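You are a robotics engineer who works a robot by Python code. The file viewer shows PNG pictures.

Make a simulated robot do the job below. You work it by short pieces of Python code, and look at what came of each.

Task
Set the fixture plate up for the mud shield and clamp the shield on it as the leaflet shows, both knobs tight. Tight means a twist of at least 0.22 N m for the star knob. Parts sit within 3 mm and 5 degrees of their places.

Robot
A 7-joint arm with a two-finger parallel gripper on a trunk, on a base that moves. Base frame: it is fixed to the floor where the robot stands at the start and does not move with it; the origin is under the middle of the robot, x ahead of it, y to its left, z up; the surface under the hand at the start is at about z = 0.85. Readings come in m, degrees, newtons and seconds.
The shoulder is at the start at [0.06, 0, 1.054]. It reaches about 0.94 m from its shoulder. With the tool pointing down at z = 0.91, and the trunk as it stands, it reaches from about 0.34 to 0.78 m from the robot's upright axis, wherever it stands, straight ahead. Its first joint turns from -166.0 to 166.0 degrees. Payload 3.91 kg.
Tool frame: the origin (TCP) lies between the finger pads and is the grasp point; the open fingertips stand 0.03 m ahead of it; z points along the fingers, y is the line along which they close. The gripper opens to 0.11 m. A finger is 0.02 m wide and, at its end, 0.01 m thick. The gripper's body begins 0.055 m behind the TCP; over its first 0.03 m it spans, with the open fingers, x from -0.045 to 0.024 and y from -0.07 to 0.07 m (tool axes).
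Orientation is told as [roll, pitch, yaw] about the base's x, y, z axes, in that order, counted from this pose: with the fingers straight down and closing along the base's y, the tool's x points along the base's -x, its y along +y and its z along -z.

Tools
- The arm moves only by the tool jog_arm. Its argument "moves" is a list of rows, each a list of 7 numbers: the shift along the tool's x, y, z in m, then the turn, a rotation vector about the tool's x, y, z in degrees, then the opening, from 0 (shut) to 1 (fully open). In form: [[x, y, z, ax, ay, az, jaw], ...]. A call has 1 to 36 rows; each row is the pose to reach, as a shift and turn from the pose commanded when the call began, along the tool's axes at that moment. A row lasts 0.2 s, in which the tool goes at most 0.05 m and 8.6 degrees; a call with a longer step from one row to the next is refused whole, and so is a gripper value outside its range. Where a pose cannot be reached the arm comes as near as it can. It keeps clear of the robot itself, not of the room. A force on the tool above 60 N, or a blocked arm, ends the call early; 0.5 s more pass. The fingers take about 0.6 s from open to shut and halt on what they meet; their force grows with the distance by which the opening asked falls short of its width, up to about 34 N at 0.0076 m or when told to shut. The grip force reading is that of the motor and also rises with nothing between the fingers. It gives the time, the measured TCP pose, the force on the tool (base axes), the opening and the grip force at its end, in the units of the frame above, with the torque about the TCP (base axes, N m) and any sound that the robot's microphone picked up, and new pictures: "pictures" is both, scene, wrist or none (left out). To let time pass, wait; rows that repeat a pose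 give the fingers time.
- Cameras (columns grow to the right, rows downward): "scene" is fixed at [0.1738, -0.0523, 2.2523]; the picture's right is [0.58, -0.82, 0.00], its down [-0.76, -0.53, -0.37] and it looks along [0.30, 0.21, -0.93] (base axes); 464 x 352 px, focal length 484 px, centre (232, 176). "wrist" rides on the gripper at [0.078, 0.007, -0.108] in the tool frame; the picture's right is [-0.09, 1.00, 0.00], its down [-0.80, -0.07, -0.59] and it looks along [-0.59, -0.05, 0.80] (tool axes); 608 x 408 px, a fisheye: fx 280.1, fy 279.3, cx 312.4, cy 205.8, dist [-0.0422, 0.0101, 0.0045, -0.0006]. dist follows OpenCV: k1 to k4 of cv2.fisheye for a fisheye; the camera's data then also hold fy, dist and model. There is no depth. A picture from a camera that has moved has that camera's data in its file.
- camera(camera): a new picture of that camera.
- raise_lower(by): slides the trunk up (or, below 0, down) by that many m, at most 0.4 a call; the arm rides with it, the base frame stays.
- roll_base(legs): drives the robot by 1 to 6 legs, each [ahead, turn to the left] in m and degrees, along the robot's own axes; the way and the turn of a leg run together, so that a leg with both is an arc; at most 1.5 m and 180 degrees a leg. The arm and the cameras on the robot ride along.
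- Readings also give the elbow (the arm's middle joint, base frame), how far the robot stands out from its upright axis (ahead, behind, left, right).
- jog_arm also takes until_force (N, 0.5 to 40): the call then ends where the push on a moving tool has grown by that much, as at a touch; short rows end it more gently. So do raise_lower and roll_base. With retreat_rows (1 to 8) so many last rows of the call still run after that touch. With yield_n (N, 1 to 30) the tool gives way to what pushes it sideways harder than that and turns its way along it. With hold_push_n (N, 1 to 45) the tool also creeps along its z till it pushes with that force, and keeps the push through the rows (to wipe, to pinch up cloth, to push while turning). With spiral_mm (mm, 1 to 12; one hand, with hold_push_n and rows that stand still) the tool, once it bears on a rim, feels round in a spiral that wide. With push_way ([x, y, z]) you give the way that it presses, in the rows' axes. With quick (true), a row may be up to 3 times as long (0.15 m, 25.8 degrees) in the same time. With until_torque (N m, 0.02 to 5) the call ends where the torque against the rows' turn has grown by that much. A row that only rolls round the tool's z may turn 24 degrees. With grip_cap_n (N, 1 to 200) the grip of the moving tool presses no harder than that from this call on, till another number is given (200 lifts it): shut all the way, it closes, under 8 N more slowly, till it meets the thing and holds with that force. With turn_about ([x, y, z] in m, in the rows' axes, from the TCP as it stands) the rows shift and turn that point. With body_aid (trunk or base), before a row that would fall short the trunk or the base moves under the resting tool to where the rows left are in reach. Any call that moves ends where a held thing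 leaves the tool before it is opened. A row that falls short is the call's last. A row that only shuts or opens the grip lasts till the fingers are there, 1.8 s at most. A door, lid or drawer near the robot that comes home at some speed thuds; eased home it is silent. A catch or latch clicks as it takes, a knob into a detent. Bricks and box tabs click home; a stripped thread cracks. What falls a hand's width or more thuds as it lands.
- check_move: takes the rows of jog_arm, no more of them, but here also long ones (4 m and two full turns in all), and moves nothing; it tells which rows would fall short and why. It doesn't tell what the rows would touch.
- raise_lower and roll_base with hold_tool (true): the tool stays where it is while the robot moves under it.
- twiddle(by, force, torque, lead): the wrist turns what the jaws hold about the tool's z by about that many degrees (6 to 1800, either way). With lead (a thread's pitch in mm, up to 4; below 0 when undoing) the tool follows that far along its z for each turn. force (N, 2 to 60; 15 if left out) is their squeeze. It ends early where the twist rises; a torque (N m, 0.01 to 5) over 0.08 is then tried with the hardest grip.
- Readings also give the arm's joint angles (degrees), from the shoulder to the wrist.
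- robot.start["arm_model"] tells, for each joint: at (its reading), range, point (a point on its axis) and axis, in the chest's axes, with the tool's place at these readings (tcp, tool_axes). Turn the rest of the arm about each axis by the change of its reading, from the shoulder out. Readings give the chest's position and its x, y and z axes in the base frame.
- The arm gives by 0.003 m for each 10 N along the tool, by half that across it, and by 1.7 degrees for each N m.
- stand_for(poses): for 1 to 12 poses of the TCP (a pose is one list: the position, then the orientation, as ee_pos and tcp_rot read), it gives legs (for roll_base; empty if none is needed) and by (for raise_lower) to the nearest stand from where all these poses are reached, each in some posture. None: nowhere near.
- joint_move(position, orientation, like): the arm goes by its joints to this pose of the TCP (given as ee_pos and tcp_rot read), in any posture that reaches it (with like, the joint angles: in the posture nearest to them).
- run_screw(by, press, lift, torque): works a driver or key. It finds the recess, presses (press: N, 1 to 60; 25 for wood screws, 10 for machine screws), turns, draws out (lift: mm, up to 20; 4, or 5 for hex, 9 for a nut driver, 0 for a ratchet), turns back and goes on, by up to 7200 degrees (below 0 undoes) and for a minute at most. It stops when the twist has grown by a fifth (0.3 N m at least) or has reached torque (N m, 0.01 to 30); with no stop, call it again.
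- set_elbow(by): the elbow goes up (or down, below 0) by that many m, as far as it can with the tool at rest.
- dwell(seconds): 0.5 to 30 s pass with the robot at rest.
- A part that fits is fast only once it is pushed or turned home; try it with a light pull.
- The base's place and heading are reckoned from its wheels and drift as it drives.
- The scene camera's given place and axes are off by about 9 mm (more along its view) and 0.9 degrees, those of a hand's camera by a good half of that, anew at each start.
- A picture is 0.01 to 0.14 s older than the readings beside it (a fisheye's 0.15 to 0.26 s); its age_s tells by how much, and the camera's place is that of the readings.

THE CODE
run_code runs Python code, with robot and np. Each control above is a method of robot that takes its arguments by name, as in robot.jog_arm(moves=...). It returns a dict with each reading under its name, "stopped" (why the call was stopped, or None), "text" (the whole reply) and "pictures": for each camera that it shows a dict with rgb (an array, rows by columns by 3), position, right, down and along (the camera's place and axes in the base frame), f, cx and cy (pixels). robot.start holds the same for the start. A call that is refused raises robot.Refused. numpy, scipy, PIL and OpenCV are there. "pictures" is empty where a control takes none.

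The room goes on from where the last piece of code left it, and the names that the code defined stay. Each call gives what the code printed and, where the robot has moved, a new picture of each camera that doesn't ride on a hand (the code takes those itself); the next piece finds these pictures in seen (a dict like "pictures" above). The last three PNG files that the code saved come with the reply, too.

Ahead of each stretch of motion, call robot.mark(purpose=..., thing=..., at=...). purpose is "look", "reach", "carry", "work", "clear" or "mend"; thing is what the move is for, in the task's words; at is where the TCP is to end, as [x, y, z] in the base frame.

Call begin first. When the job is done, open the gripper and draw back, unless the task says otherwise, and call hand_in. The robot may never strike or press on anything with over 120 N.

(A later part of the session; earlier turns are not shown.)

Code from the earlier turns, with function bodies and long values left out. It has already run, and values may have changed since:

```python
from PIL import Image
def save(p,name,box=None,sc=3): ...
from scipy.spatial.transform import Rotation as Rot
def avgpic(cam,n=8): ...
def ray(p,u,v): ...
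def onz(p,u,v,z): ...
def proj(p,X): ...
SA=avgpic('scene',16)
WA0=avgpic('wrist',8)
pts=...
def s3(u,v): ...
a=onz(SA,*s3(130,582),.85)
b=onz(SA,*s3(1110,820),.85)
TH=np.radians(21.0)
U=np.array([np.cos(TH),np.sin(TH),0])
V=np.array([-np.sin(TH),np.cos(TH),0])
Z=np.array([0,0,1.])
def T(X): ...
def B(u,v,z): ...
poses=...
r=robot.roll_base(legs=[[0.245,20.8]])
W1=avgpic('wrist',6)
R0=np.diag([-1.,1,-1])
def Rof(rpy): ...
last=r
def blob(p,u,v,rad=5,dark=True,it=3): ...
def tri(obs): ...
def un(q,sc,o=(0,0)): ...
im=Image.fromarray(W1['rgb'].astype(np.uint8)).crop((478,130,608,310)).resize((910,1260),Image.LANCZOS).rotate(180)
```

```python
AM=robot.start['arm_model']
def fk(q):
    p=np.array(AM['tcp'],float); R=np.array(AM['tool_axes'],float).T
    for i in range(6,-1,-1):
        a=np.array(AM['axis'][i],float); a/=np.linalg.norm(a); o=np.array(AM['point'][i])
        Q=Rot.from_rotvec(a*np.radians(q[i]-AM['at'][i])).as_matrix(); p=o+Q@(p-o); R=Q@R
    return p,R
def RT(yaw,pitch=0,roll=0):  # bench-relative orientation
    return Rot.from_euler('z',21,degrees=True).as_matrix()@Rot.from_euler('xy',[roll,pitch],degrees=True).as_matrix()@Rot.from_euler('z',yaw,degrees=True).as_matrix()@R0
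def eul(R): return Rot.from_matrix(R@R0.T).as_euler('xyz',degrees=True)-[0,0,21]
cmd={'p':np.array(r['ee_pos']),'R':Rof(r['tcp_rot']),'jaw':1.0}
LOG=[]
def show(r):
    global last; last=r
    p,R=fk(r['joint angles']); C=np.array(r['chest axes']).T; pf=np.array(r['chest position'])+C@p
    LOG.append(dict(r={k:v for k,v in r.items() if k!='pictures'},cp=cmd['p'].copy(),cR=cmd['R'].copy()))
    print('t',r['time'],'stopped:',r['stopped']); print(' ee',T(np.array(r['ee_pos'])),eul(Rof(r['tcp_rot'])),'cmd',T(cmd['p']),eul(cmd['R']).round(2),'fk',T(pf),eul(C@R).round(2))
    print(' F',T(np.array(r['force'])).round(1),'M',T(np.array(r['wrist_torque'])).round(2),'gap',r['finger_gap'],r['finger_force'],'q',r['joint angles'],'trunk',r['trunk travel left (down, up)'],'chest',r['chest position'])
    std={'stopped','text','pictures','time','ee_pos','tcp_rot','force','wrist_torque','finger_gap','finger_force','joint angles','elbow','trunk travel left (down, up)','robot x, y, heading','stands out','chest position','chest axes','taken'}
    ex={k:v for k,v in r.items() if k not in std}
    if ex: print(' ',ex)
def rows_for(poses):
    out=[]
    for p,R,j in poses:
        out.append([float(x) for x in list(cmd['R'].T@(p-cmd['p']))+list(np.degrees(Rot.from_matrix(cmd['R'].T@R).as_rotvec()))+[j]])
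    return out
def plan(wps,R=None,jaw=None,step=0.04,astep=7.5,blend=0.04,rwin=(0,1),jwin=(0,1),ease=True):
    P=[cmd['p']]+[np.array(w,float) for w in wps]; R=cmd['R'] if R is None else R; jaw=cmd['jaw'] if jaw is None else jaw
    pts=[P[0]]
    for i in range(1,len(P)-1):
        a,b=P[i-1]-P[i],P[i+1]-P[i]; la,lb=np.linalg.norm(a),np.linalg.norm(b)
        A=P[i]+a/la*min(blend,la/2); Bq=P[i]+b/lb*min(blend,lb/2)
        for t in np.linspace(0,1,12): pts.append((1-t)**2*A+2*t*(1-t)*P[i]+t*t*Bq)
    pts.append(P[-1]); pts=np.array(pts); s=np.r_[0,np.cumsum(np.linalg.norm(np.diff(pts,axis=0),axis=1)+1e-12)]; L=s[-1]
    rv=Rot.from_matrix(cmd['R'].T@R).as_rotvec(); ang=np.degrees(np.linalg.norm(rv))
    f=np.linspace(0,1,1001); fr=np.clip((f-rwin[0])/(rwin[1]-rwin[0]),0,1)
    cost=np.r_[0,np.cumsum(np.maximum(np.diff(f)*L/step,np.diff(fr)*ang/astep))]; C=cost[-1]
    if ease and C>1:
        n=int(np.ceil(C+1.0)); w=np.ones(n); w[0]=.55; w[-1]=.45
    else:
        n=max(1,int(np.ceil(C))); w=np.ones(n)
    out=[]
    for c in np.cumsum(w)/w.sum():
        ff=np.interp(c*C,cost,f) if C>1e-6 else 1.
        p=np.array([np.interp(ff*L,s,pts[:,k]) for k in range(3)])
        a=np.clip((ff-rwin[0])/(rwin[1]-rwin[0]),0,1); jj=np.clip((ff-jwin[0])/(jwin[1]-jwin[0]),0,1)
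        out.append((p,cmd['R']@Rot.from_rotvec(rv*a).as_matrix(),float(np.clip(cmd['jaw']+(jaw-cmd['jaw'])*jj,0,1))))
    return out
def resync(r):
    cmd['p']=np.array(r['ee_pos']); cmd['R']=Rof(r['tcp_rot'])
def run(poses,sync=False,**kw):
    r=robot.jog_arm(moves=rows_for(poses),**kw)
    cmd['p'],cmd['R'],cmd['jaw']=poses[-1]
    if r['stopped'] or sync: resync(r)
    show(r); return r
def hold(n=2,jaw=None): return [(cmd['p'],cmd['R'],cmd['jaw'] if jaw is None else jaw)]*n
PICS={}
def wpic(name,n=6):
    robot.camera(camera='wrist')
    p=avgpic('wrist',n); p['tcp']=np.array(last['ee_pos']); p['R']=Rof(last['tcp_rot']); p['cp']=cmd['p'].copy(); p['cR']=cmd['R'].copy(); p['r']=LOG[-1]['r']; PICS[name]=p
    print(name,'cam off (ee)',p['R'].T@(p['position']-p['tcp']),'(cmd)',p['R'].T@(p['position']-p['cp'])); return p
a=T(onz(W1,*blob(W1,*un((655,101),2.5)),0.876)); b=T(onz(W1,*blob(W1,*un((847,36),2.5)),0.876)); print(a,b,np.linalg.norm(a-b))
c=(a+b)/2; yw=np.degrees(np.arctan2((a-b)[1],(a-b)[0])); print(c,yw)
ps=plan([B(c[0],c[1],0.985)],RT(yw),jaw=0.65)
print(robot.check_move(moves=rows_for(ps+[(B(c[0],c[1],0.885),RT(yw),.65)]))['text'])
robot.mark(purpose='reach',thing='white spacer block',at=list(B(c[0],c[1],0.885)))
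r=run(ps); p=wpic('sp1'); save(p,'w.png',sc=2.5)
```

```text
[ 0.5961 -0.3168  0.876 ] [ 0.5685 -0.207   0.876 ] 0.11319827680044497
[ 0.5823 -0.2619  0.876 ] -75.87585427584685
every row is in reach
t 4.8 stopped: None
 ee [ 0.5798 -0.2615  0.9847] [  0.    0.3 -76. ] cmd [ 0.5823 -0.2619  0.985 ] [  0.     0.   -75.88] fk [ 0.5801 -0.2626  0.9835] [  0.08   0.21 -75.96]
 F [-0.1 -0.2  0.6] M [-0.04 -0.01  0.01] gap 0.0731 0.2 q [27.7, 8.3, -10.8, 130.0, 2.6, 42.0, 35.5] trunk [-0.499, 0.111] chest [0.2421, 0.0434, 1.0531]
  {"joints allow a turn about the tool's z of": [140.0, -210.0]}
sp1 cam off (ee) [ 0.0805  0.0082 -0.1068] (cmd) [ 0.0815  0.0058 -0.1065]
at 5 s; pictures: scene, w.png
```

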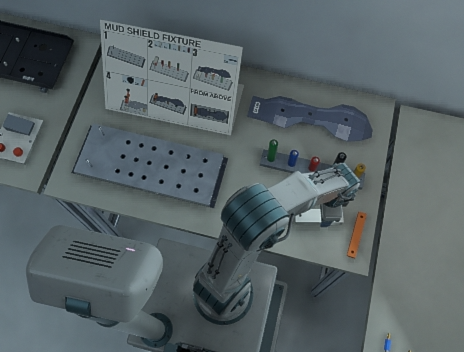

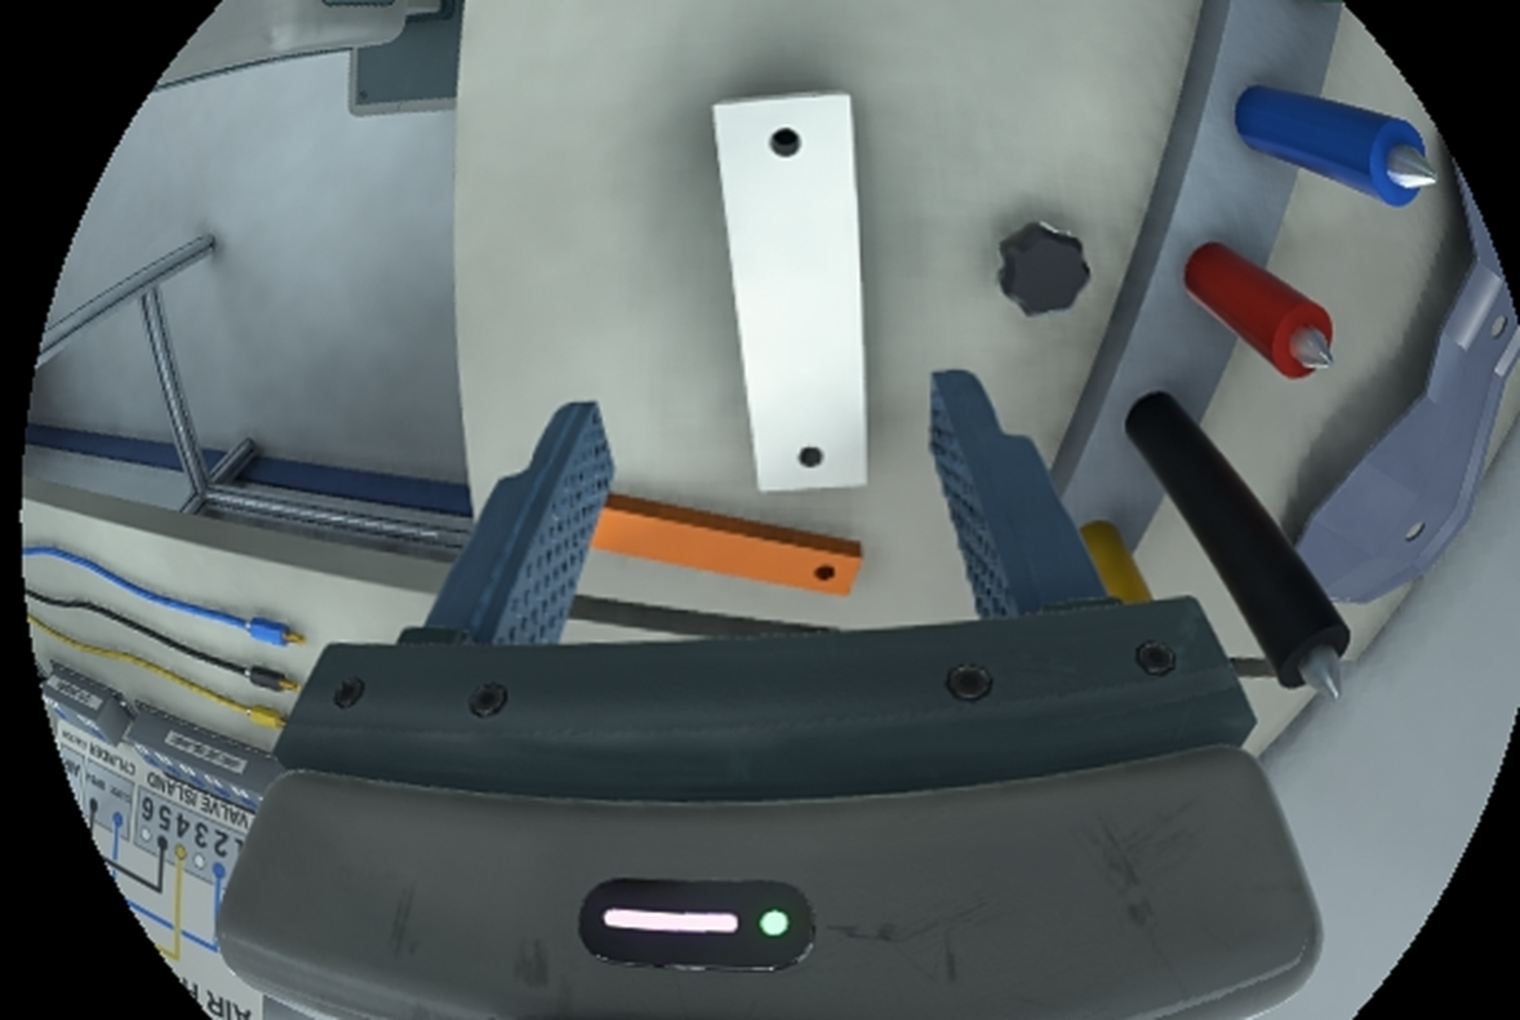

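```python
W1['r']={'joint angles':[27.0, 5.2, -2.7, 98.7, 0.2, 76.1, -29.7],'chest position':[0.2423, 0.0436, 1.0531],'chest axes':[[0.9344, 0.3563, -0.0002], [-0.3563, 0.9344, -0.0001], [0.0002, 0.0002, 1.0]],'finger_gap':.1098}
WA0['r']={'joint angles':AM['at'],'chest position':robot.start['chest position'],'chest axes':robot.start['chest axes'],'finger_gap':.1098}
PICS['w0']=WA0; PICS['w1']=W1
def fkw(r):
    p,R=fk(r['joint angles']); C=np.array(r['chest axes']).T; return np.array(r['chest position'])+C@p, Rot.from_matrix(C@R).as_matrix()
for n,p in PICS.items():
    pf,Rf=fkw(p['r']); print(n,Rf.T@(p['position']-pf),Rf.T@p['right'],Rf.T@p['along'],p['R'].T@p['right'],p['R'].T@p['along'])
from PIL import ImageDraw
def crops(items,name,half=20,sc=10,cols=4,gain=1.0):
    n=len(items); rows=(n+cols-1)//cols; S=2*half*sc
    out=Image.new('RGB',(S*min(n,cols),S*rows))
    for i,it in enumerate(items):
        p,q=it[0],it[1]; u0,v0=int(round(q[0]))-half,int(round(q[1]))-half
        im=Image.fromarray(np.clip(np.asarray(p['rgb'],float)*gain,0,255).astype(np.uint8)).crop((u0,v0,u0+2*half,v0+2*half)).resize((S,S),Image.BICUBIC); d=ImageDraw.Draw(im)
        stp=5 if half<=22 else 10
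        for k in range(2*half):
            if (u0+k)%stp==0: d.line([((k+.5)*sc,0),((k+.5)*sc,6)],fill='yellow'); d.text(((k+.5)*sc-8,7),str(u0+k),fill='yellow')
            if (v0+k)%stp==0: d.line([(0,(k+.5)*sc),(6,(k+.5)*sc)],fill='yellow'); d.text((8,(k+.5)*sc-5),str(v0+k),fill='yellow')
        for m in (np.atleast_2d(it[2]) if len(it)>2 else [q]):
            x,y=(m[0]-u0+.5)*sc,(m[1]-v0+.5)*sc; d.ellipse([x-1.5,y-1.5,x+1.5,y+1.5],fill='magenta')
        out.paste(im,(S*(i%cols),S*(i//cols)))
    out.save(name)
CN=dict(W1); CN.update(position=np.array([.079,.0083,-.108]),right=np.array([-0.0881,0.9961,0]),down=np.array([-0.8008,-0.0709,-0.5948]),along=np.array([-0.5925,-0.0524,0.8039]))
its=[]
for n in('w1','sp1'):
    g=PICS[n]['r']['finger_gap']/2
    for s in(-1,1):
        m=proj(CN,[[x,s*g,z] for x in(-.01,0,.01) for z in (.03,.02,.01,0)]); its.append((PICS[n],m[5],m))
crops(its,'a.png',half=40,sc=8,cols=2,gain=1.3)
p=PICS['sp1']
for nm,q0,q1,r0,r1 in [('wR',(810,457),(655,101),7,5),('wL',(785,142),(847,36),9,5),('oF',(824,572),(553,151),5,4),('sh3',(1414,529),(769,546),6,6),('sh2',(1498,325),(924,523),6,6)]:
    X,e=tri([(p,blob(p,*un(q0,2.5),r0,dark=nm[0]!='s')),(W1,blob(W1,*un(q1,2.5),r1))]); print(nm,T(X),e)
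```

```text
sp1 [ 0.0815  0.0083 -0.1081] [-0.0887  0.9961  0.0014] [-0.5911 -0.0539  0.8048] [-0.088   0.9962 -0.0001] [-0.5925 -0.0524  0.8039]
w0 [ 0.0786  0.008  -0.1095] [-0.0882  0.9961 -0.    ] [-0.5926 -0.0525  0.8038] [-0.0881  0.9961  0.    ] [-0.5925 -0.0524  0.8039]
w1 [ 0.0771  0.0093 -0.1077] [-0.0868  0.9962 -0.0015] [-0.5936 -0.0506  0.8032] [-0.0881  0.9961 -0.0002] [-0.5917 -0.0521  0.8044]
wR [ 0.5985 -0.3183  0.8638] [array([-2.4,  0.2]), array([0.6, 1.3])]
wL [ 0.5699 -0.2041  0.8535] [array([-3.4,  0.4]), array([0.7, 1.6])]
oF [ 0.619  -0.3906  0.8451] [array([-1.9,  0.2]), array([0.6, 1.1])]
sh3 [ 0.8965 -0.2783  0.9069] [array([-1.8,  1.4]), array([1.7, 0.6])]
sh2 [ 0.8918 -0.1681  0.8986] [array([-1.6,  2. ]), array([1.9, 0.3])]
at 5 s; pictures: a.png
```

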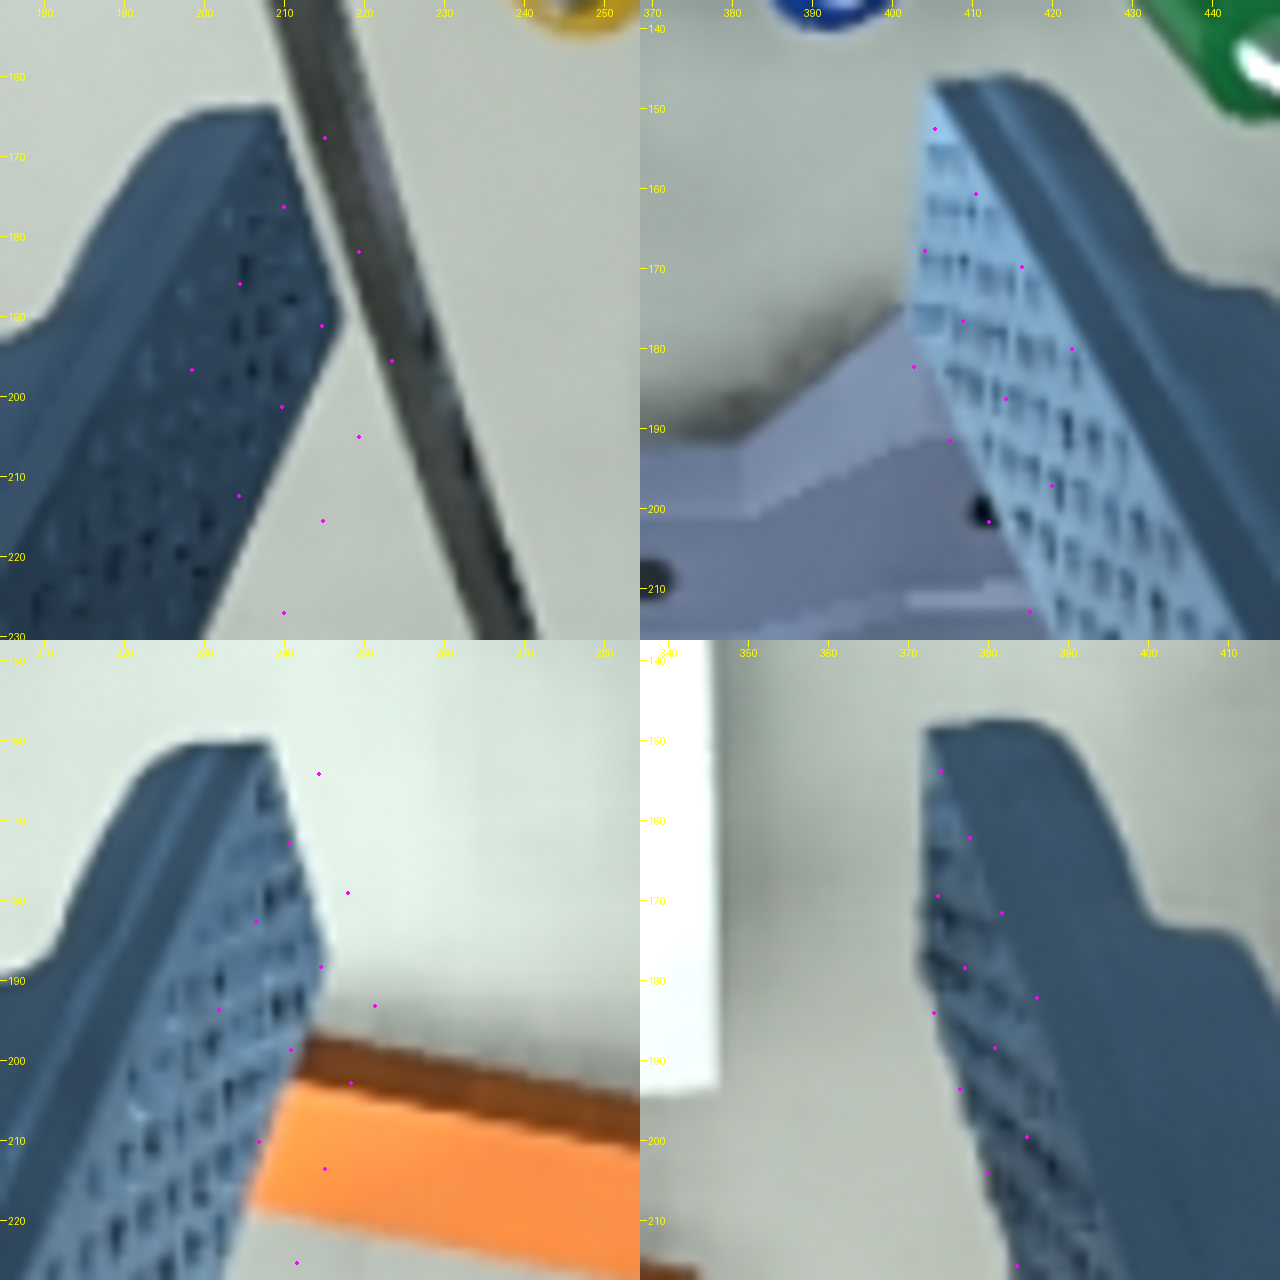

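```python
p=PICS['sp1']
its=[(p,un(q,2.5)) for q in [(713,105),(850,95),(759,491),(866,484),(848,596),(1436,181),(1333,366),(1337,698)]]+[(W1,un(q,2.5)) for q in [(862,3),(883,61),(622,81),(647,139),(575,170),(990,336),(862,332),(733,405)]]
crops(its,'a.png',half=12,sc=14,cols=4)
```

```text
at 5 s; pictures: a.png
```

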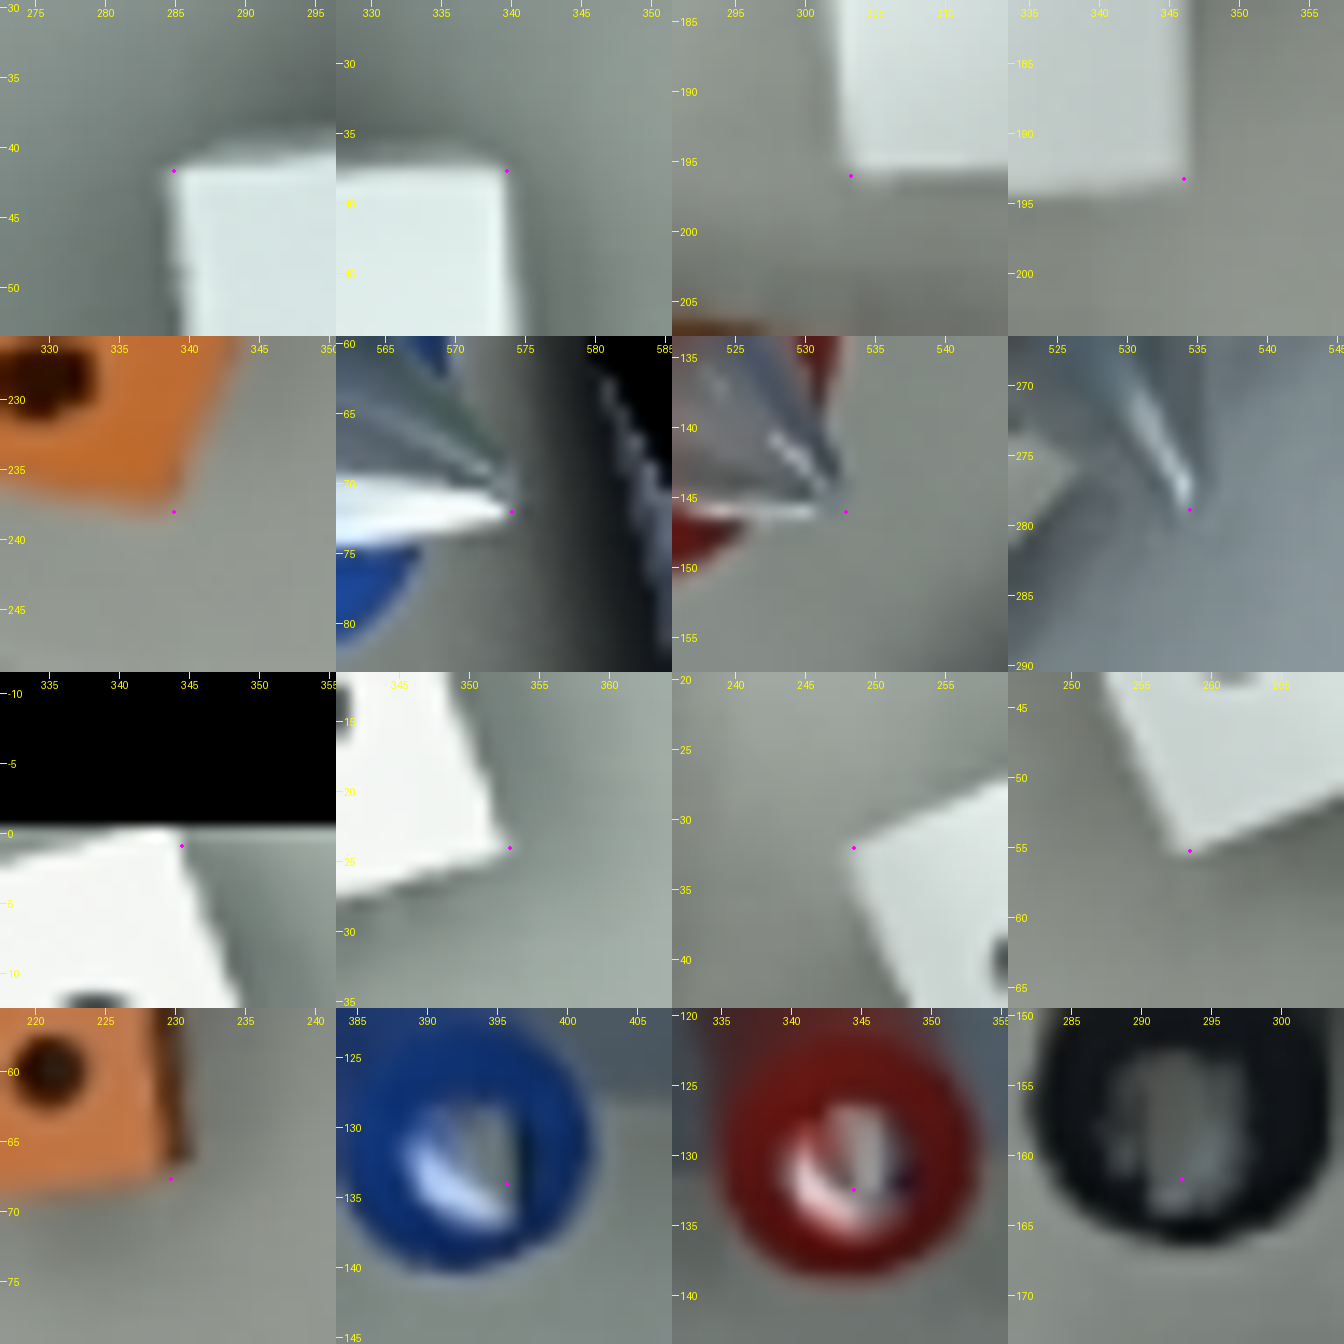

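```python
from scipy.optimize import least_squares
OBS={}
def ob(pic,pt,q,s=.4): OBS[(pic,pt)]=(np.array(q,float),s)
def obb(pic,pt,q,rad,s=.3,dark=True): ob(pic,pt,blob(PICS[pic] if pic!='S' else SA,*q,rad,dark),s)
FOBS=[(.1098,-1,1,(209,163.6)),(.1098,-1,-1,(217.6,190.5)),(.1098,1,1,(404.3,146.3)),(.1098,1,-1,(402,177.5)),(.0731,-1,1,(238.2,159.8)),(.0731,-1,-1,(245.7,188.5)),(.0731,1,1,(372,148.4)),(.0731,1,-1,(371,179))]
for nm,q0,q1,r0,r1 in [('wR',(810,457),(655,101),7,5),('wL',(785,142),(847,36),9,5),('oF',(824,572),(553,151),5,4),('sh3',(1414,529),(769,546),6,6),('sh2',(1498,325),(924,523),6,6)]:
    obb('sp1',nm,un(q0,2.5),r0,dark=nm[0]!='s',s=.3 if nm[0]!='s' else 1.); obb('w1',nm,un(q1,2.5),r1)
for nm,q0,q1,rad in [('wR',(447,829),(655,101),5),('oF',(318,883),(553,151),4),('h06',(1129,506),(1310,90),6),('h16',(1124,585),(1304,157),6),('h26',(1120,658),(1297,223),6),('h05',(1188,482),(1362,105),6),('h15',(1184,559),(1356,169),6),('h25',(1177,631),(1346,232),6)]:
    obb('w0',nm,un(q0,4,(280,0)),rad,.4); obb('w1',nm,un(q1,2.5),rad,.4)
ob('sp1','wc1',(284.4,41.3));ob('sp1','wc2',(339.6,37.2));ob('sp1','wc3',(302.9,196.1));ob('sp1','wc4',(346.4,193.5));ob('sp1','oc',(339,238.3))
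ob('w1','wc1',(344,-.8),.8);ob('w1','wc2',(353.2,24.3));ob('w1','wc3',(247.9,31.9));ob('w1','wc4',(257.7,55.6));ob('w1','oc',(229,67.5),.6)
ob('sp1','tblue',(574,71),.7);ob('w1','tblue',(395.6,136.3),.7);ob('sp1','tred',(532,145.3),.7);ob('w1','tred',(345,134.5),.8);ob('sp1','tblack',(534.5,278.5),.7);ob('w1','tblack',(292.3,163.8),.8)
for nm,q in [('wL',(391,782)),('wR',(621,783)),('oF',(760,790)),('sh2',(450,172)),('sh3',(667,207))]: obb('S',nm,un(q,6,(235,85)),3)
SH={'h21':(443,226),'h22':(534,247),'h23':(624,269),'h24':(742,297),'h25':(861,325),'h26':(981,353),'h11':(405,325),'h12':(498,347),'h13':(589,370),'h14':(709,398),'h15':(828,427),'h16':(950,456),'h01':(368,426),'h02':(461,449),'h03':(552,471),'h04':(674,501),'h05':(795,531),'h06':(917,562)}
for nm,q in SH.items(): obb('S',nm,un(q,7,(65,110)),4)
for nm,q in [('h04',(1408,120)),('h14',(1400,181)),('h24',(1390,241)),('h13',(1439,193)),('h23',(1428,250)),('h12',(1465,202)),('h22',(1454,256)),('h21',(1479,262))]: obb('w1',nm,un(q,2.5),4,.6)
del OBS[('w1','h04')],OBS[('w1','h12')]
SAMEZ=[['wR','wL','wc1','wc2','wc3','wc4'],['oF','oc'],list(SH)]
EXTRA=[]
Rc0=Rot.from_matrix(np.array([CN['right'],CN['down'],CN['along']]).T).as_matrix(); tc0=CN['position'].copy()
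Rs0=Rot.from_matrix(np.array([SA['right'],SA['down'],SA['along']]).T).as_matrix()
def mk(p,R,t):
    c={k:p[k] for k in('f','fy','cx','cy','dist','model','rgb') if k in p}; c.update(position=t,right=R[:,0],down=R[:,1],along=R[:,2]); return c
def prior_pose(p):
    pf,Rf=fkw(p['r']); pc=p['position']-p['R']@tc0
    return .6*p['tcp']+.25*pf+.15*pc, p['R']@Rot.from_rotvec(.4*Rot.from_matrix(p['R'].T@Rf).as_rotvec()).as_matrix()
SOL={'Rc':Rc0,'tc':tc0,'pose':{},'X':{},'S':SA}
def pose(n): return SOL['pose'].get(n) or prior_pose(PICS[n])
def cam(n):
    if n=='S': return SOL['S']
    t,R=pose(n); return mk(PICS[n],R@SOL['Rc'],t+R@SOL['tc'])
def tcam(): return mk(W1,SOL['Rc'],SOL['tc'])
def rv(x): return Rot.from_rotvec(x).as_matrix()
def BA(verbose=True):
    cnt={}
    for (a,b) in OBS: cnt.setdefault(b,[]).append(a)
    pn=[b for b in cnt if len(cnt[b])>1]; pi={b:i for i,b in enumerate(pn)}
    cn=[n for n in PICS if any(n in cnt[b] for b in pn)]
    X0=np.array([tri([(cam(a),OBS[(a,b)][0]) for a in cnt[b]])[0] for b in pn])
    PP={n:prior_pose(PICS[n]) for n in cn}
    D={a:([pi[b] for b in pn if (a,b) in OBS],np.array([OBS[(a,b)][0] for b in pn if (a,b) in OBS]),np.array([OBS[(a,b)][1] for b in pn if (a,b) in OBS])) for a in cn+['S']}
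    o=15+6*len(cn)
    def unpack(x):
        Rc=Rc0@rv(x[0:3]*.01); tc=tc0+x[3:6]*.004
        S=mk(SA,Rs0@rv(x[6:9]*.016),SA['position']+x[9:12]*.012)
        ps={}
        for i,n in enumerate(cn):
            y=x[15+6*i:21+6*i]; st=np.array([.0005]*3); sr=np.radians([.07]*3)
            if n=='w0': st=np.array([.004,.004,.0005]); sr=np.radians([.07,.07,.5])
            ps[n]=(PP[n][0]+y[:3]*st,rv(y[3:]*sr)@PP[n][1])
        return Rc,tc,S,ps,X0+x[o:].reshape(-1,3)*.001
    def res(x,det=False):
        Rc,tc,S,ps,X=unpack(x); out=[x[:o]]; dd={}
        for a,(ix,q,s) in D.items():
            c=S if a=='S' else mk(W1,ps[a][1]@Rc,ps[a][0]+ps[a][1]@tc)
            e=proj(c,X[ix])-q; out.append((e/s[:,None]).ravel()); dd[a]={pn[i]:ee for i,ee in zip(ix,e)}
        F=np.array([[xs*(.01+x[12]*.001),sd*(g/2+x[13]*.0005),.03+x[14]*.001] for g,sd,xs,q in FOBS]); e=proj(mk(W1,Rc,tc),F)-np.array([f[3] for f in FOBS]); out.append((e/np.array([[.5,.5] if f[2]>0 else [.6,1.2] for f in FOBS])).ravel()); dd['F']=dict(enumerate(e))
        for g in SAMEZ:
            z=np.array([X[pi[b],2] for b in g if b in pi])
            if len(z): out.append((z-z.mean())/.0003)
        P={b:X[i] for b,i in pi.items()}
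        for f in EXTRA: out.append(np.atleast_1d(f(P)).ravel())
        return dd if det else np.concatenate(out)
    s=least_squares(res,np.zeros(o+3*len(pn)),loss='soft_l1',f_scale=2.,max_nfev=40)
    Rc,tc,S,ps,X=unpack(s.x); SOL.update(Rc=Rc,tc=tc,S=S,pose=ps,X={b:X[i] for b,i in pi.items()})
    sd=np.sqrt(np.diag(np.linalg.inv(s.jac.T@s.jac))); SOL['sd']={b:sd[o+3*i:o+3*i+3] for b,i in pi.items()}
    print('cost',round(2*s.cost,1),'dof',len(s.fun)-len(s.x),'rot deg',np.degrees(s.x[:3]*.01).round(2),'tc',tc,'sd mm',(sd[3:6]*4).round(2),'finger',s.x[12:15].round(2))
    if verbose:
        for i,n in enumerate(cn): print('  ',n,s.x[15+6*i:21+6*i].round(1))
    for a,d in res(s.x,True).items():
        bad={k:e.round(1) for k,e in d.items() if np.abs(e).max()>1.0}
        if bad: print('  big',a,bad)
def pp(*ns):
    for b in ns: print(b,T(SOL['X'][b]),SOL['sd'][b].round(1))
BA(); pp(*SOL['X'])
```

```text
cost 107.3 dof 87 rot deg [-0.74 -0.68  0.06] tc [ 0.0761  0.0123 -0.1055] sd mm [0.81 0.64 1.31] finger [-0.16  0.8  -0.18]
   sp1 [ 0.1  0.4 -0.  -0.1  0.1  0.5]
   w0 [ 0.4 -0.1  0.1  0.1 -0.1  0.3]
   w1 [-0.1 -0.3 -0.1 -0.1 -0.  -0.5]
  big w1 {'oc': array([-12.7,   1.2]), 'tblack': array([-1. , -0.5])}
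wR [ 0.6019 -0.3175  0.8751] [0.7 1.  2.3]
wL [ 0.5758 -0.2077  0.8751] [0.6 0.7 2.3]
oF [ 0.6211 -0.3877  0.8573] [0.9 1.3 2.4]
sh3 [ 0.9061 -0.2852  0.9023] [2.9 1.3 3.5]
sh2 [ 0.9064 -0.173   0.8887] [2.7 1.6 3.5]
h06 [0.5782 0.1109 0.8723] [1.5 2.  3.6]
h16 [0.6281 0.1103 0.8723] [1.5 2.1 3.7]
h26 [0.6781 0.1096 0.8723] [1.5 2.2 3.7]
h05 [0.5785 0.166  0.8723] [1.6 2.3 3.7]
h15 [0.6284 0.1654 0.8723] [1.6 2.4 3.7]
h25 [0.6784 0.1642 0.8723] [1.7 2.5 3.7]
wc1 [ 0.5527 -0.1983  0.8751] [0.7 0.7 2.3]
wc2 [ 0.5922 -0.1889  0.8751] [0.6 0.7 2.3]
wc3 [ 0.5853 -0.3355  0.8751] [0.8 1.2 2.3]
wc4 [ 0.6248 -0.3264  0.8751] [0.8 1.1 2.3]
oc [ 0.6341 -0.3986  0.8576] [1.3 1.8 2.5]
tblue [ 0.736  -0.1516  0.9571] [1.6 1.3 2.3]
tred [ 0.7357 -0.216   0.9439] [1.9 0.9 2.6]
tblack [ 0.7368 -0.2817  1.01  ] [1.7 0.9 1.9]
h21 [0.6801 0.3599 0.8723] [2.3 3.6 3.7]
h22 [0.6796 0.3168 0.8723] [2.2 3.4 3.7]
h23 [0.6793 0.275  0.8723] [2.  3.1 3.7]
h24 [0.6788 0.2199 0.8723] [1.9 2.8 3.7]
h13 [0.6291 0.275  0.8723] [2.  3.  3.7]
h14 [0.6289 0.2204 0.8723] [1.9 2.7 3.7]
at 5 s; pictures: none, as the robot has not moved
```

```python
del OBS[('w1','oc')]
BA(); pp('wR','wL','wc1','wc2','wc3','wc4','oF','h16')
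def zat(c,q,X):
    d=ray(c,*q); o=c['position']; t=((X-o)[:2]@d[:2])/(d[:2]@d[:2]); Y=o+t*d; return Y[2],np.linalg.norm((Y-X)[:2])
print(zat(cam('w0'),un((391,785),4,(280,0)),SOL['X']['wc3']),zat(cam('w0'),un((402,818),4,(280,0)),SOL['X']['wc3']))
X=onz(cam('sp1'),*un((861,557),2.5),SOL['X']['oF'][2]); print(T(X),zat(cam('sp1'),un((860,543),2.5),X))
its=[]
for n,Xc in(('w0',SOL['X']['wc3']),('sp1',X)):
    m=proj(cam(n),[[Xc[0],Xc[1],z] for z in (.84,.845,.85,Xc[2])]); its.append((PICS[n],m[2],m))
crops(its,'a.png',half=15,sc=16)
```

```text
cost 19.2 dof 85 rot deg [-0.8  -0.59  0.07] tc [ 0.0764  0.0121 -0.1056] sd mm [0.81 0.63 1.31] finger [-0.13  0.94 -0.16]
   sp1 [ 0.1  0.5  0.  -0.1 -0.   0.6]
   w0 [ 0.3 -0.2  0.1 -0.  -0.1  0.2]
   w1 [-0.2 -0.5 -0.1 -0.2  0.  -0.5]
wR [ 0.6021 -0.3173  0.8755] [0.7 1.  2.3]
wL [ 0.5759 -0.2075  0.8755] [0.6 0.7 2.3]
wc1 [ 0.5528 -0.1982  0.8755] [0.7 0.7 2.3]
wc2 [ 0.5922 -0.1888  0.8755] [0.7 0.7 2.3]
wc3 [ 0.5855 -0.3353  0.8755] [0.8 1.2 2.3]
wc4 [ 0.625  -0.3262  0.8755] [0.8 1.1 2.3]
oF [ 0.6216 -0.3882  0.8565] [0.9 1.3 2.4]
h16 [0.628  0.1105 0.873 ] [1.5 2.1 3.6]
(np.float64(0.8497287837127634), np.float64(2.972442841110787e-05)) (np.float64(0.8764292831853113), np.float64(0.00045278809795277775))
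[ 0.6357 -0.3769  0.8565] (np.float64(0.8468030794981384), np.float64(0.00032769633125781533))
at 5 s; pictures: a.png
```

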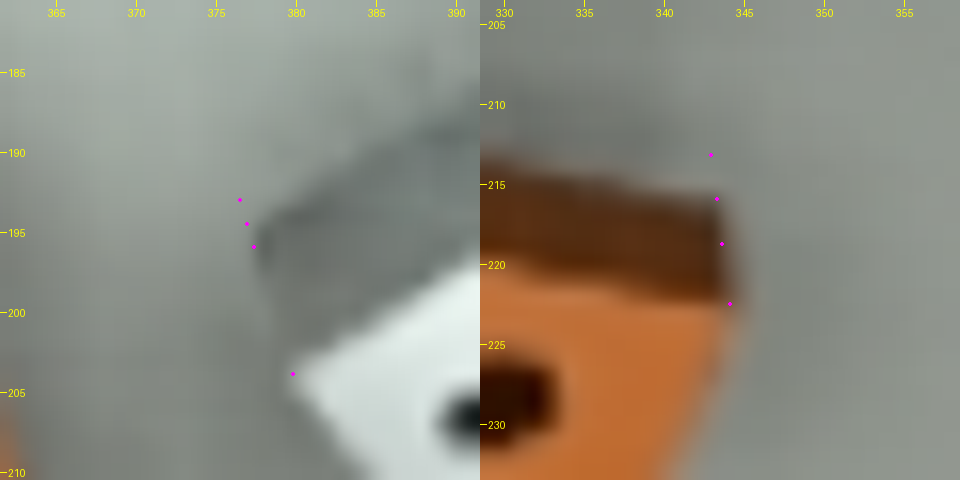

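```python
def syncpic(n):
    t,R=pose(n); cmd['p']=t.copy(); cmd['R']=R.copy()
def TX(n): return T(SOL['X'][n])
syncpic('sp1')
a,b=TX('wR'),TX('wL'); c=(a+b)/2; yw=np.degrees(np.arctan2((a-b)[1],(a-b)[0]))
g=B(c[0],c[1],0.885)
robot.mark(purpose='reach',thing='white spacer block',at=list(g))
ps=plan([g+[0,0,.035],g],RT(yw),jaw=0.53,step=.03,rwin=(0,.6),jwin=(0,.6))
r=run(ps+[(g,RT(yw),0.53),(g,RT(yw),0.0)]); p=wpic('sp2'); save(p,'w.png',sc=2.5)
```

```text
t 7.1 stopped: None
 ee [ 0.588  -0.2629  0.8865] [ -0.2  -0.2 -76.6] cmd [ 0.589  -0.2624  0.885 ] [  0.     0.   -76.59] fk [ 0.5876 -0.2645  0.8863] [ -0.11  -0.37 -76.52]
 F [ 0.3 -0.4  0.2] M [0.   0.04 0.02] gap 0.0395 34.1 q [29.1, 22.0, -8.9, 133.1, 7.1, 25.1, 32.6] trunk [-0.499, 0.111] chest [0.2421, 0.0434, 1.0531]
  {'mean force': [-0.19, -0.35, 0.19], "joints allow a turn about the tool's z of": [200.0, -270.0]}
sp2 cam off (ee) [ 0.0789  0.0076 -0.1079] (cmd) [ 0.0786  0.0066 -0.1094]
at 7 s; pictures: scene, w.png
```

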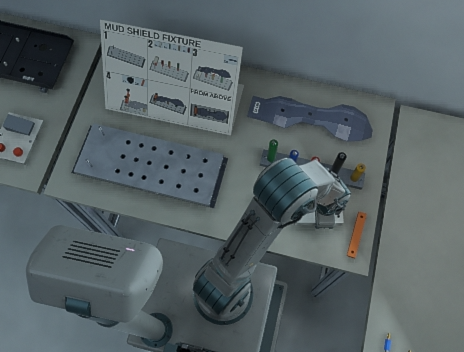

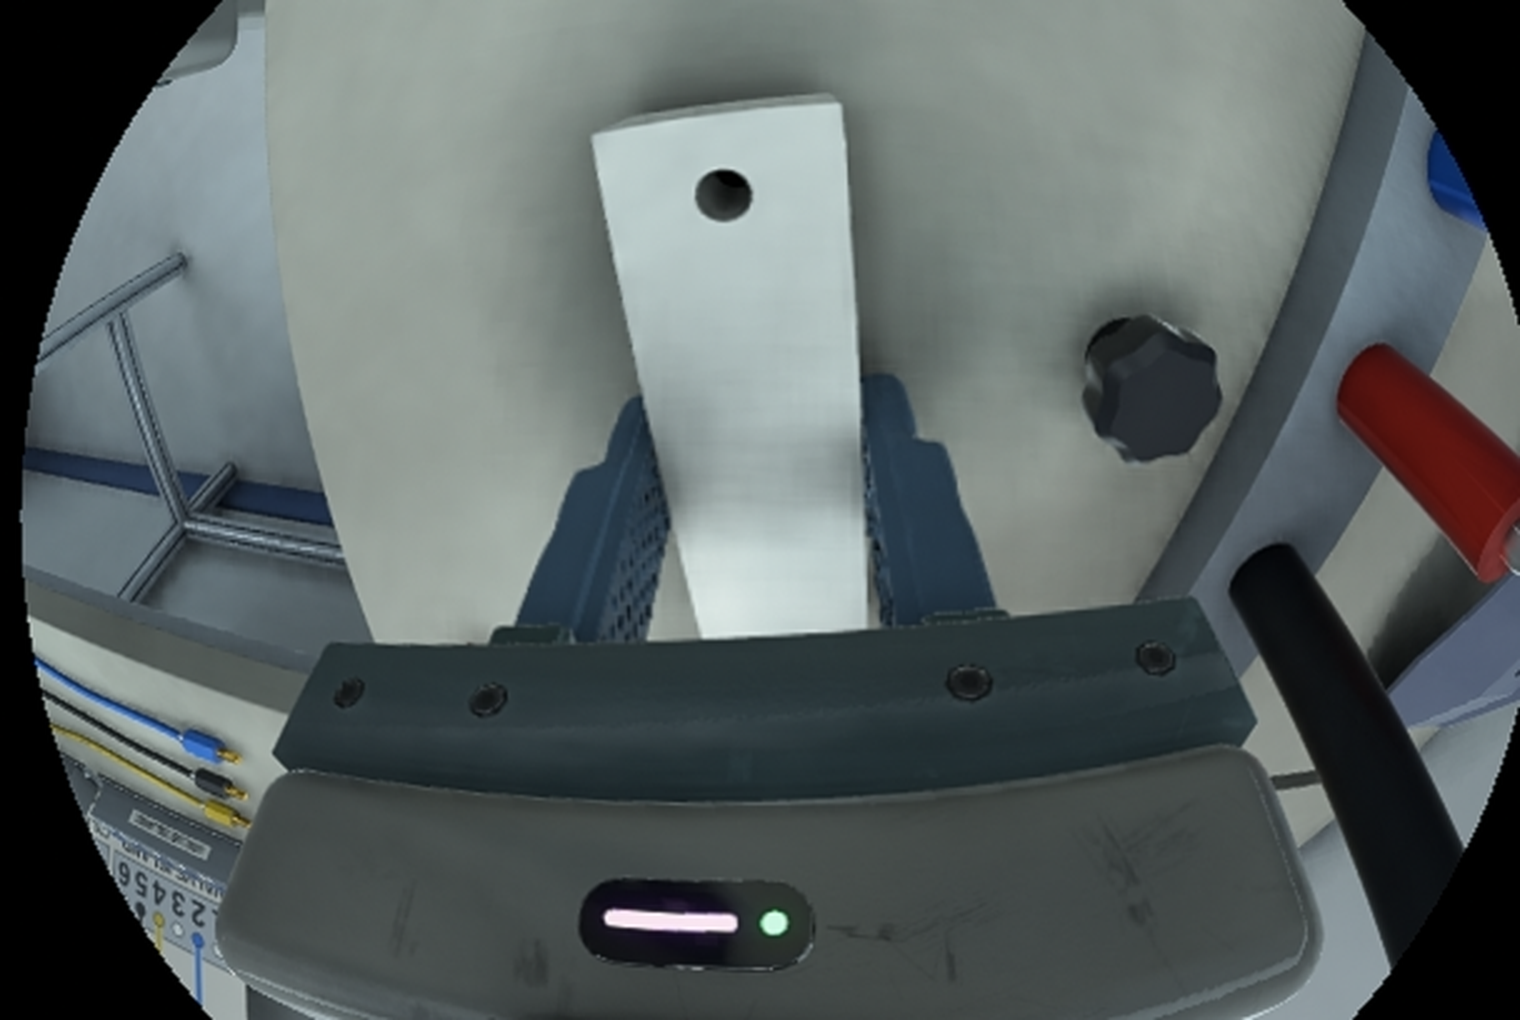

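```python
for qb,qt in (((274,178),(243,120)),((188,399),(150,347))):
    X=onz(cam('S'),*un(qb,7,(65,110)),.873); print(T(X),zat(cam('S'),un(qt,7,(65,110)),X))
robot.mark(purpose='carry',thing='white spacer block',at=list(B(.63,.455,.913)))
t=T(cmd['p'])
ps=plan([B(t[0],t[1],.985),B(.60,-.05,1.0),B(.625,.385,1.0)],RT(0),step=.045,blend=.06,rwin=(.12,1))
r=run(ps+hold(0)); p=wpic('sp3'); save(p,'w.png',sc=2.5)
```

```text
[0.684  0.4411 0.873 ] (np.float64(0.9300502268850968), np.float64(0.0008851719511869797))
[0.5735 0.442  0.873 ] (np.float64(0.9318165457157497), np.float64(5.193166740033313e-05))
t 11.3 stopped: None
 ee [0.6216 0.3813 0.9978] [-0.3  0.2  0. ] cmd [0.625 0.385 1.   ] [0. 0. 0.] fk [0.6212 0.3813 0.9977] [-0.29  0.19  0.06]
 F [ 0.9  0.5 -2.3] M [-0.02 -0.    0.01] gap 0.0395 33.7 q [-32.9, 32.6, 28.7, 93.5, -17.6, 58.8, 66.9] trunk [-0.499, 0.111] chest [0.2421, 0.0435, 1.0528]
  {"joints allow a turn about the tool's z of": [160.0, -270.0]}
sp3 cam off (ee) [ 0.0764  0.0092 -0.1088] (cmd) [ 0.0798  0.0055 -0.1066]
at 11 s; pictures: scene, w.png
```

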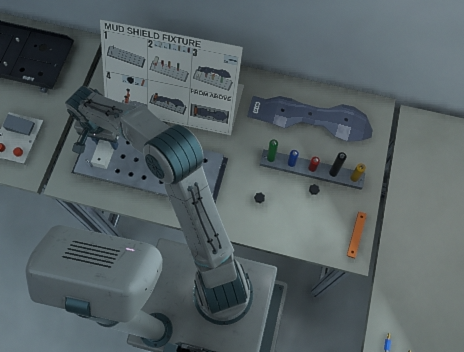

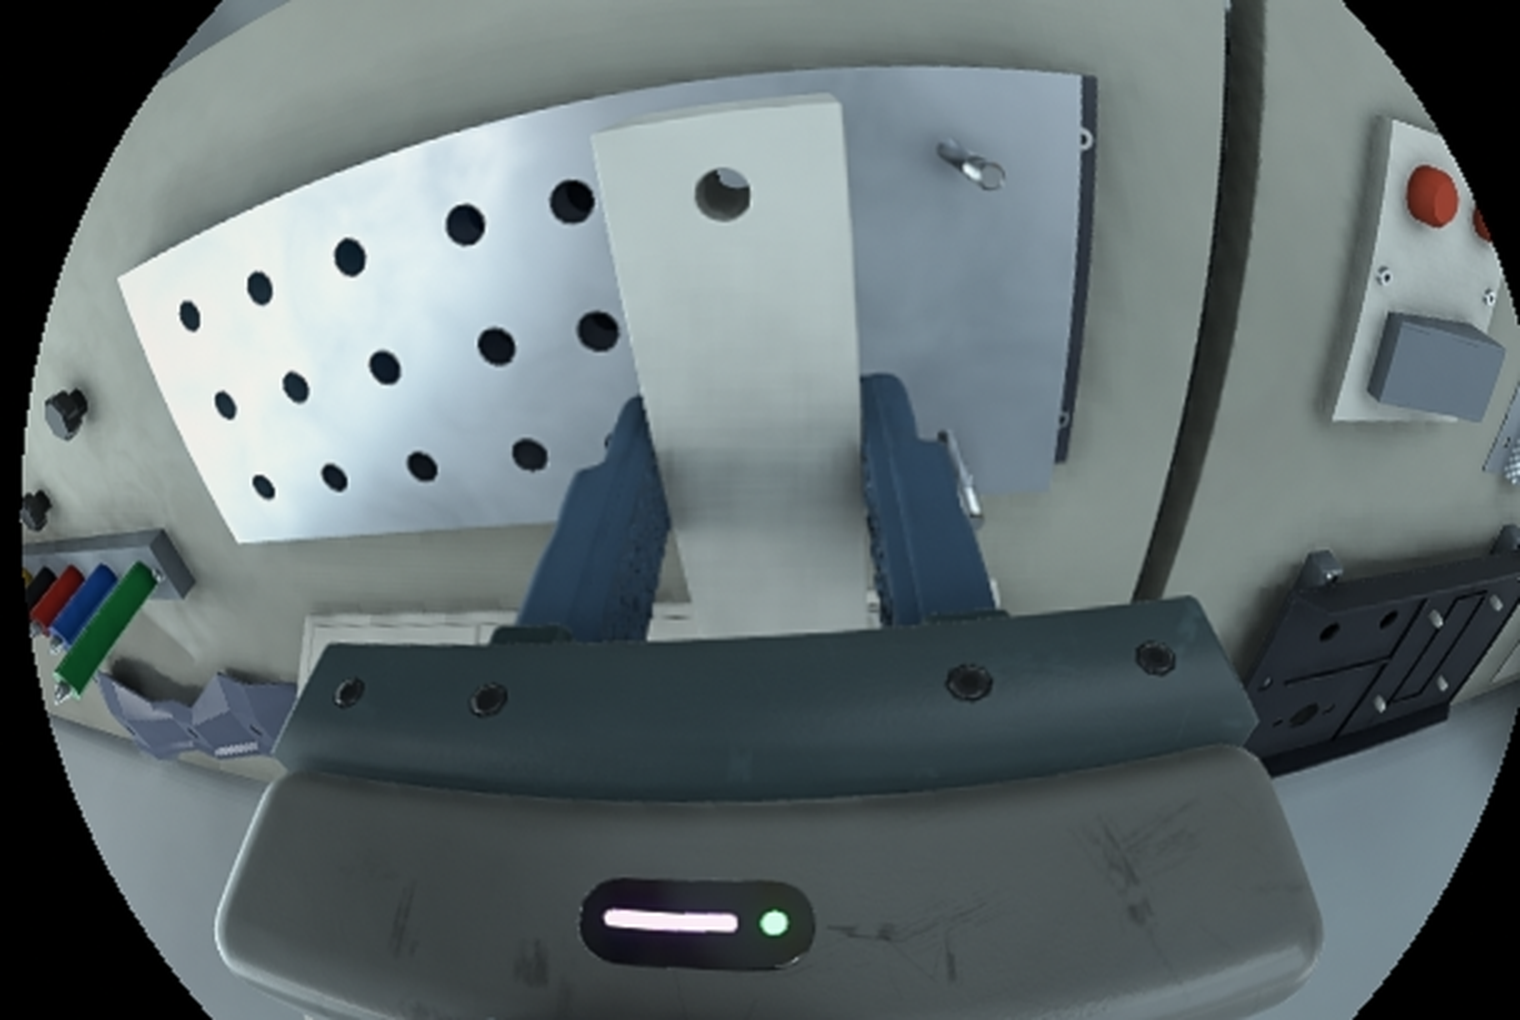

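```python
def holefit(pic,X,rad,c=None,n=np.array([0,0,1.]),dark=True,verbose=False,arc=None,span=.45):
    """fit a circle's rim on a plane; returns pixel of the centre, centre, radius"""
    from scipy.ndimage import map_coordinates
    c=c or cam(pic); g=np.asarray(PICS[pic]['rgb'],float); X=np.array(X,float)
    e1=np.cross(n,[0,1,0]); e1/=np.linalg.norm(e1); e2=np.cross(n,e1)
    for it in range(3):
        ang=np.linspace(0,2*np.pi,48,endpoint=False) if arc is None else np.radians(np.linspace(*arc,40)); sp=span if it<2 else span*.6; rr=rad*np.linspace(1-sp,1+sp,61); P=[]
        for a in ang:
            q=proj(c,X+rr[:,None]*(np.cos(a)*e1+np.sin(a)*e2)); v=np.array([map_coordinates(g[...,k],[q[:,1],q[:,0]],order=1) for k in range(3)])
            d=np.diff(v,axis=1); d=np.linalg.norm(d,axis=0) if dark is None else d.mean(0)*(1 if dark else -1)
            d=np.convolve(d,np.ones(5)/5,'same'); w=np.clip(d-.5*d.max(),0,None); r_=(w*(rr[1:]+rr[:-1])/2).sum()/max(w.sum(),1e-9); P.append([r_*np.cos(a),r_*np.sin(a)])
        P=np.array(P); s=least_squares(lambda x:(np.hypot(P[:,0]-x[0],P[:,1]-x[1])-x[2])/.0002,[0,0,rad],loss='cauchy',x_scale=.001)
        X=X+s.x[0]*e1+s.x[1]*e2; rad=s.x[2]
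    if verbose: print(pic,'rad',round(rad*1000,2),'res',round(np.median(np.abs(s.fun))*.2,2))
    return proj(c,X)[0],X,rad
for nm,q in dict(h06=(189,316),h05=(260,288),h04=(350,257),h03=(465,224),h02=(572,201),h16=(226,405),h15=(295,387),h14=(385,367),h13=(497,346),h12=(598,331),h26=(263,487),h25=(334,477),h24=(422,466),h23=(530,454)).items():
    q,X,rad=holefit('sp3',onz(cam('sp3'),*un(q,2.5),.873),.0075,verbose=True); ob('sp3',nm,q,.25)
q,X,rad=holefit('sp2',onz(cam('sp2'),*un((723,195),2.5),.8755),.0048,verbose=True); ob('sp2','wL',q,1.)
q,X,rad=holefit('sp1',SOL['X']['wL'],.0048,verbose=True); ob('sp1','wL',q,.25)
ob('sp2','wc1',un((591,135),2.5),1.2); ob('sp2','wc2',un((842,102),2.5),1.2)
BA(); pp('wL','wR',*[k for k in SOL['X'] if k[0]=='h'])
p=PICS['sp3']; crops([(p,un((970,165),2.5)),(p,un((960,475),2.5)),(p,un((723,195),2.5)),(p,un((66,412),2.5))],'a.png',half=25,sc=13,cols=2)
```

```text
sp3 rad 7.82 res 0.14
sp3 rad 7.84 res 0.12
sp3 rad 7.9 res 0.11
sp3 rad 7.97 res 0.07
sp3 rad 7.96 res 0.11
sp3 rad 7.79 res 0.13
sp3 rad 7.86 res 0.15
sp3 rad 7.86 res 0.1
sp3 rad 7.89 res 0.1
sp3 rad 7.94 res 0.1
sp3 rad 7.7 res 0.18
sp3 rad 7.75 res 0.13
sp3 rad 7.77 res 0.1
sp3 rad 7.91 res 0.16
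sp2 rad 4.67 res 0.04
sp1 rad 4.43 res 0.07
cost 31.2 dof 119 rot deg [-0.97 -0.8   0.1 ] tc [ 0.0772  0.0128 -0.1063] sd mm [0.71 0.28 1.29] finger [-0.05  1.52 -0.17]
   sp1 [ 0.3 -0.9  0.6 -0.4 -0.2  0.8]
   w0 [ 0.2  0.1  0.  -0.  -0.   0.2]
   w1 [-0.9 -0.6 -0.4 -0.2  0.6 -0.5]
   sp2 [ 0.6  1.7 -0.2 -0.  -0.  -0.2]
   sp3 [-0.1  0.1  0.   0.1 -0.2 -0.2]
wL [ 0.5757 -0.2079  0.8777] [0.5 0.5 1.8]
wR [ 0.6015 -0.3173  0.8777] [0.6 0.7 1.8]
h06 [0.5787 0.1097 0.8737] [0.7 0.7 1.5]
h16 [0.6286 0.1092 0.8737] [0.7 0.7 1.6]
h26 [0.6783 0.1087 0.8736] [0.8 0.7 1.6]
h05 [0.5791 0.1645 0.8737] [0.7 0.7 1.6]
h15 [0.6289 0.1641 0.8737] [0.7 0.7 1.6]
h25 [0.6788 0.1635 0.8736] [0.8 0.7 1.6]
h21 [0.6807 0.3582 0.8736] [1.2 1.2 1.6]
h22 [0.6801 0.3152 0.8737] [1.1 1.2 1.6]
h23 [0.6796 0.2736 0.8736] [0.8 0.6 1.6]
h24 [0.6791 0.2186 0.8736] [0.8 0.6 1.6]
h12 [0.6302 0.3158 0.8736] [0.7 0.6 1.6]
h13 [0.6298 0.2738 0.8736] [0.7 0.6 1.6]
h14 [0.6295 0.219  0.8737] [0.7 0.6 1.6]
h02 [0.5803 0.3162 0.8737] [0.7 0.6 1.6]
h03 [0.58   0.2743 0.8737] [0.7 0.6 1.6]
h04 [0.5796 0.2193 0.8737] [0.7 0.6 1.6]
at 11 s; pictures: a.png
```

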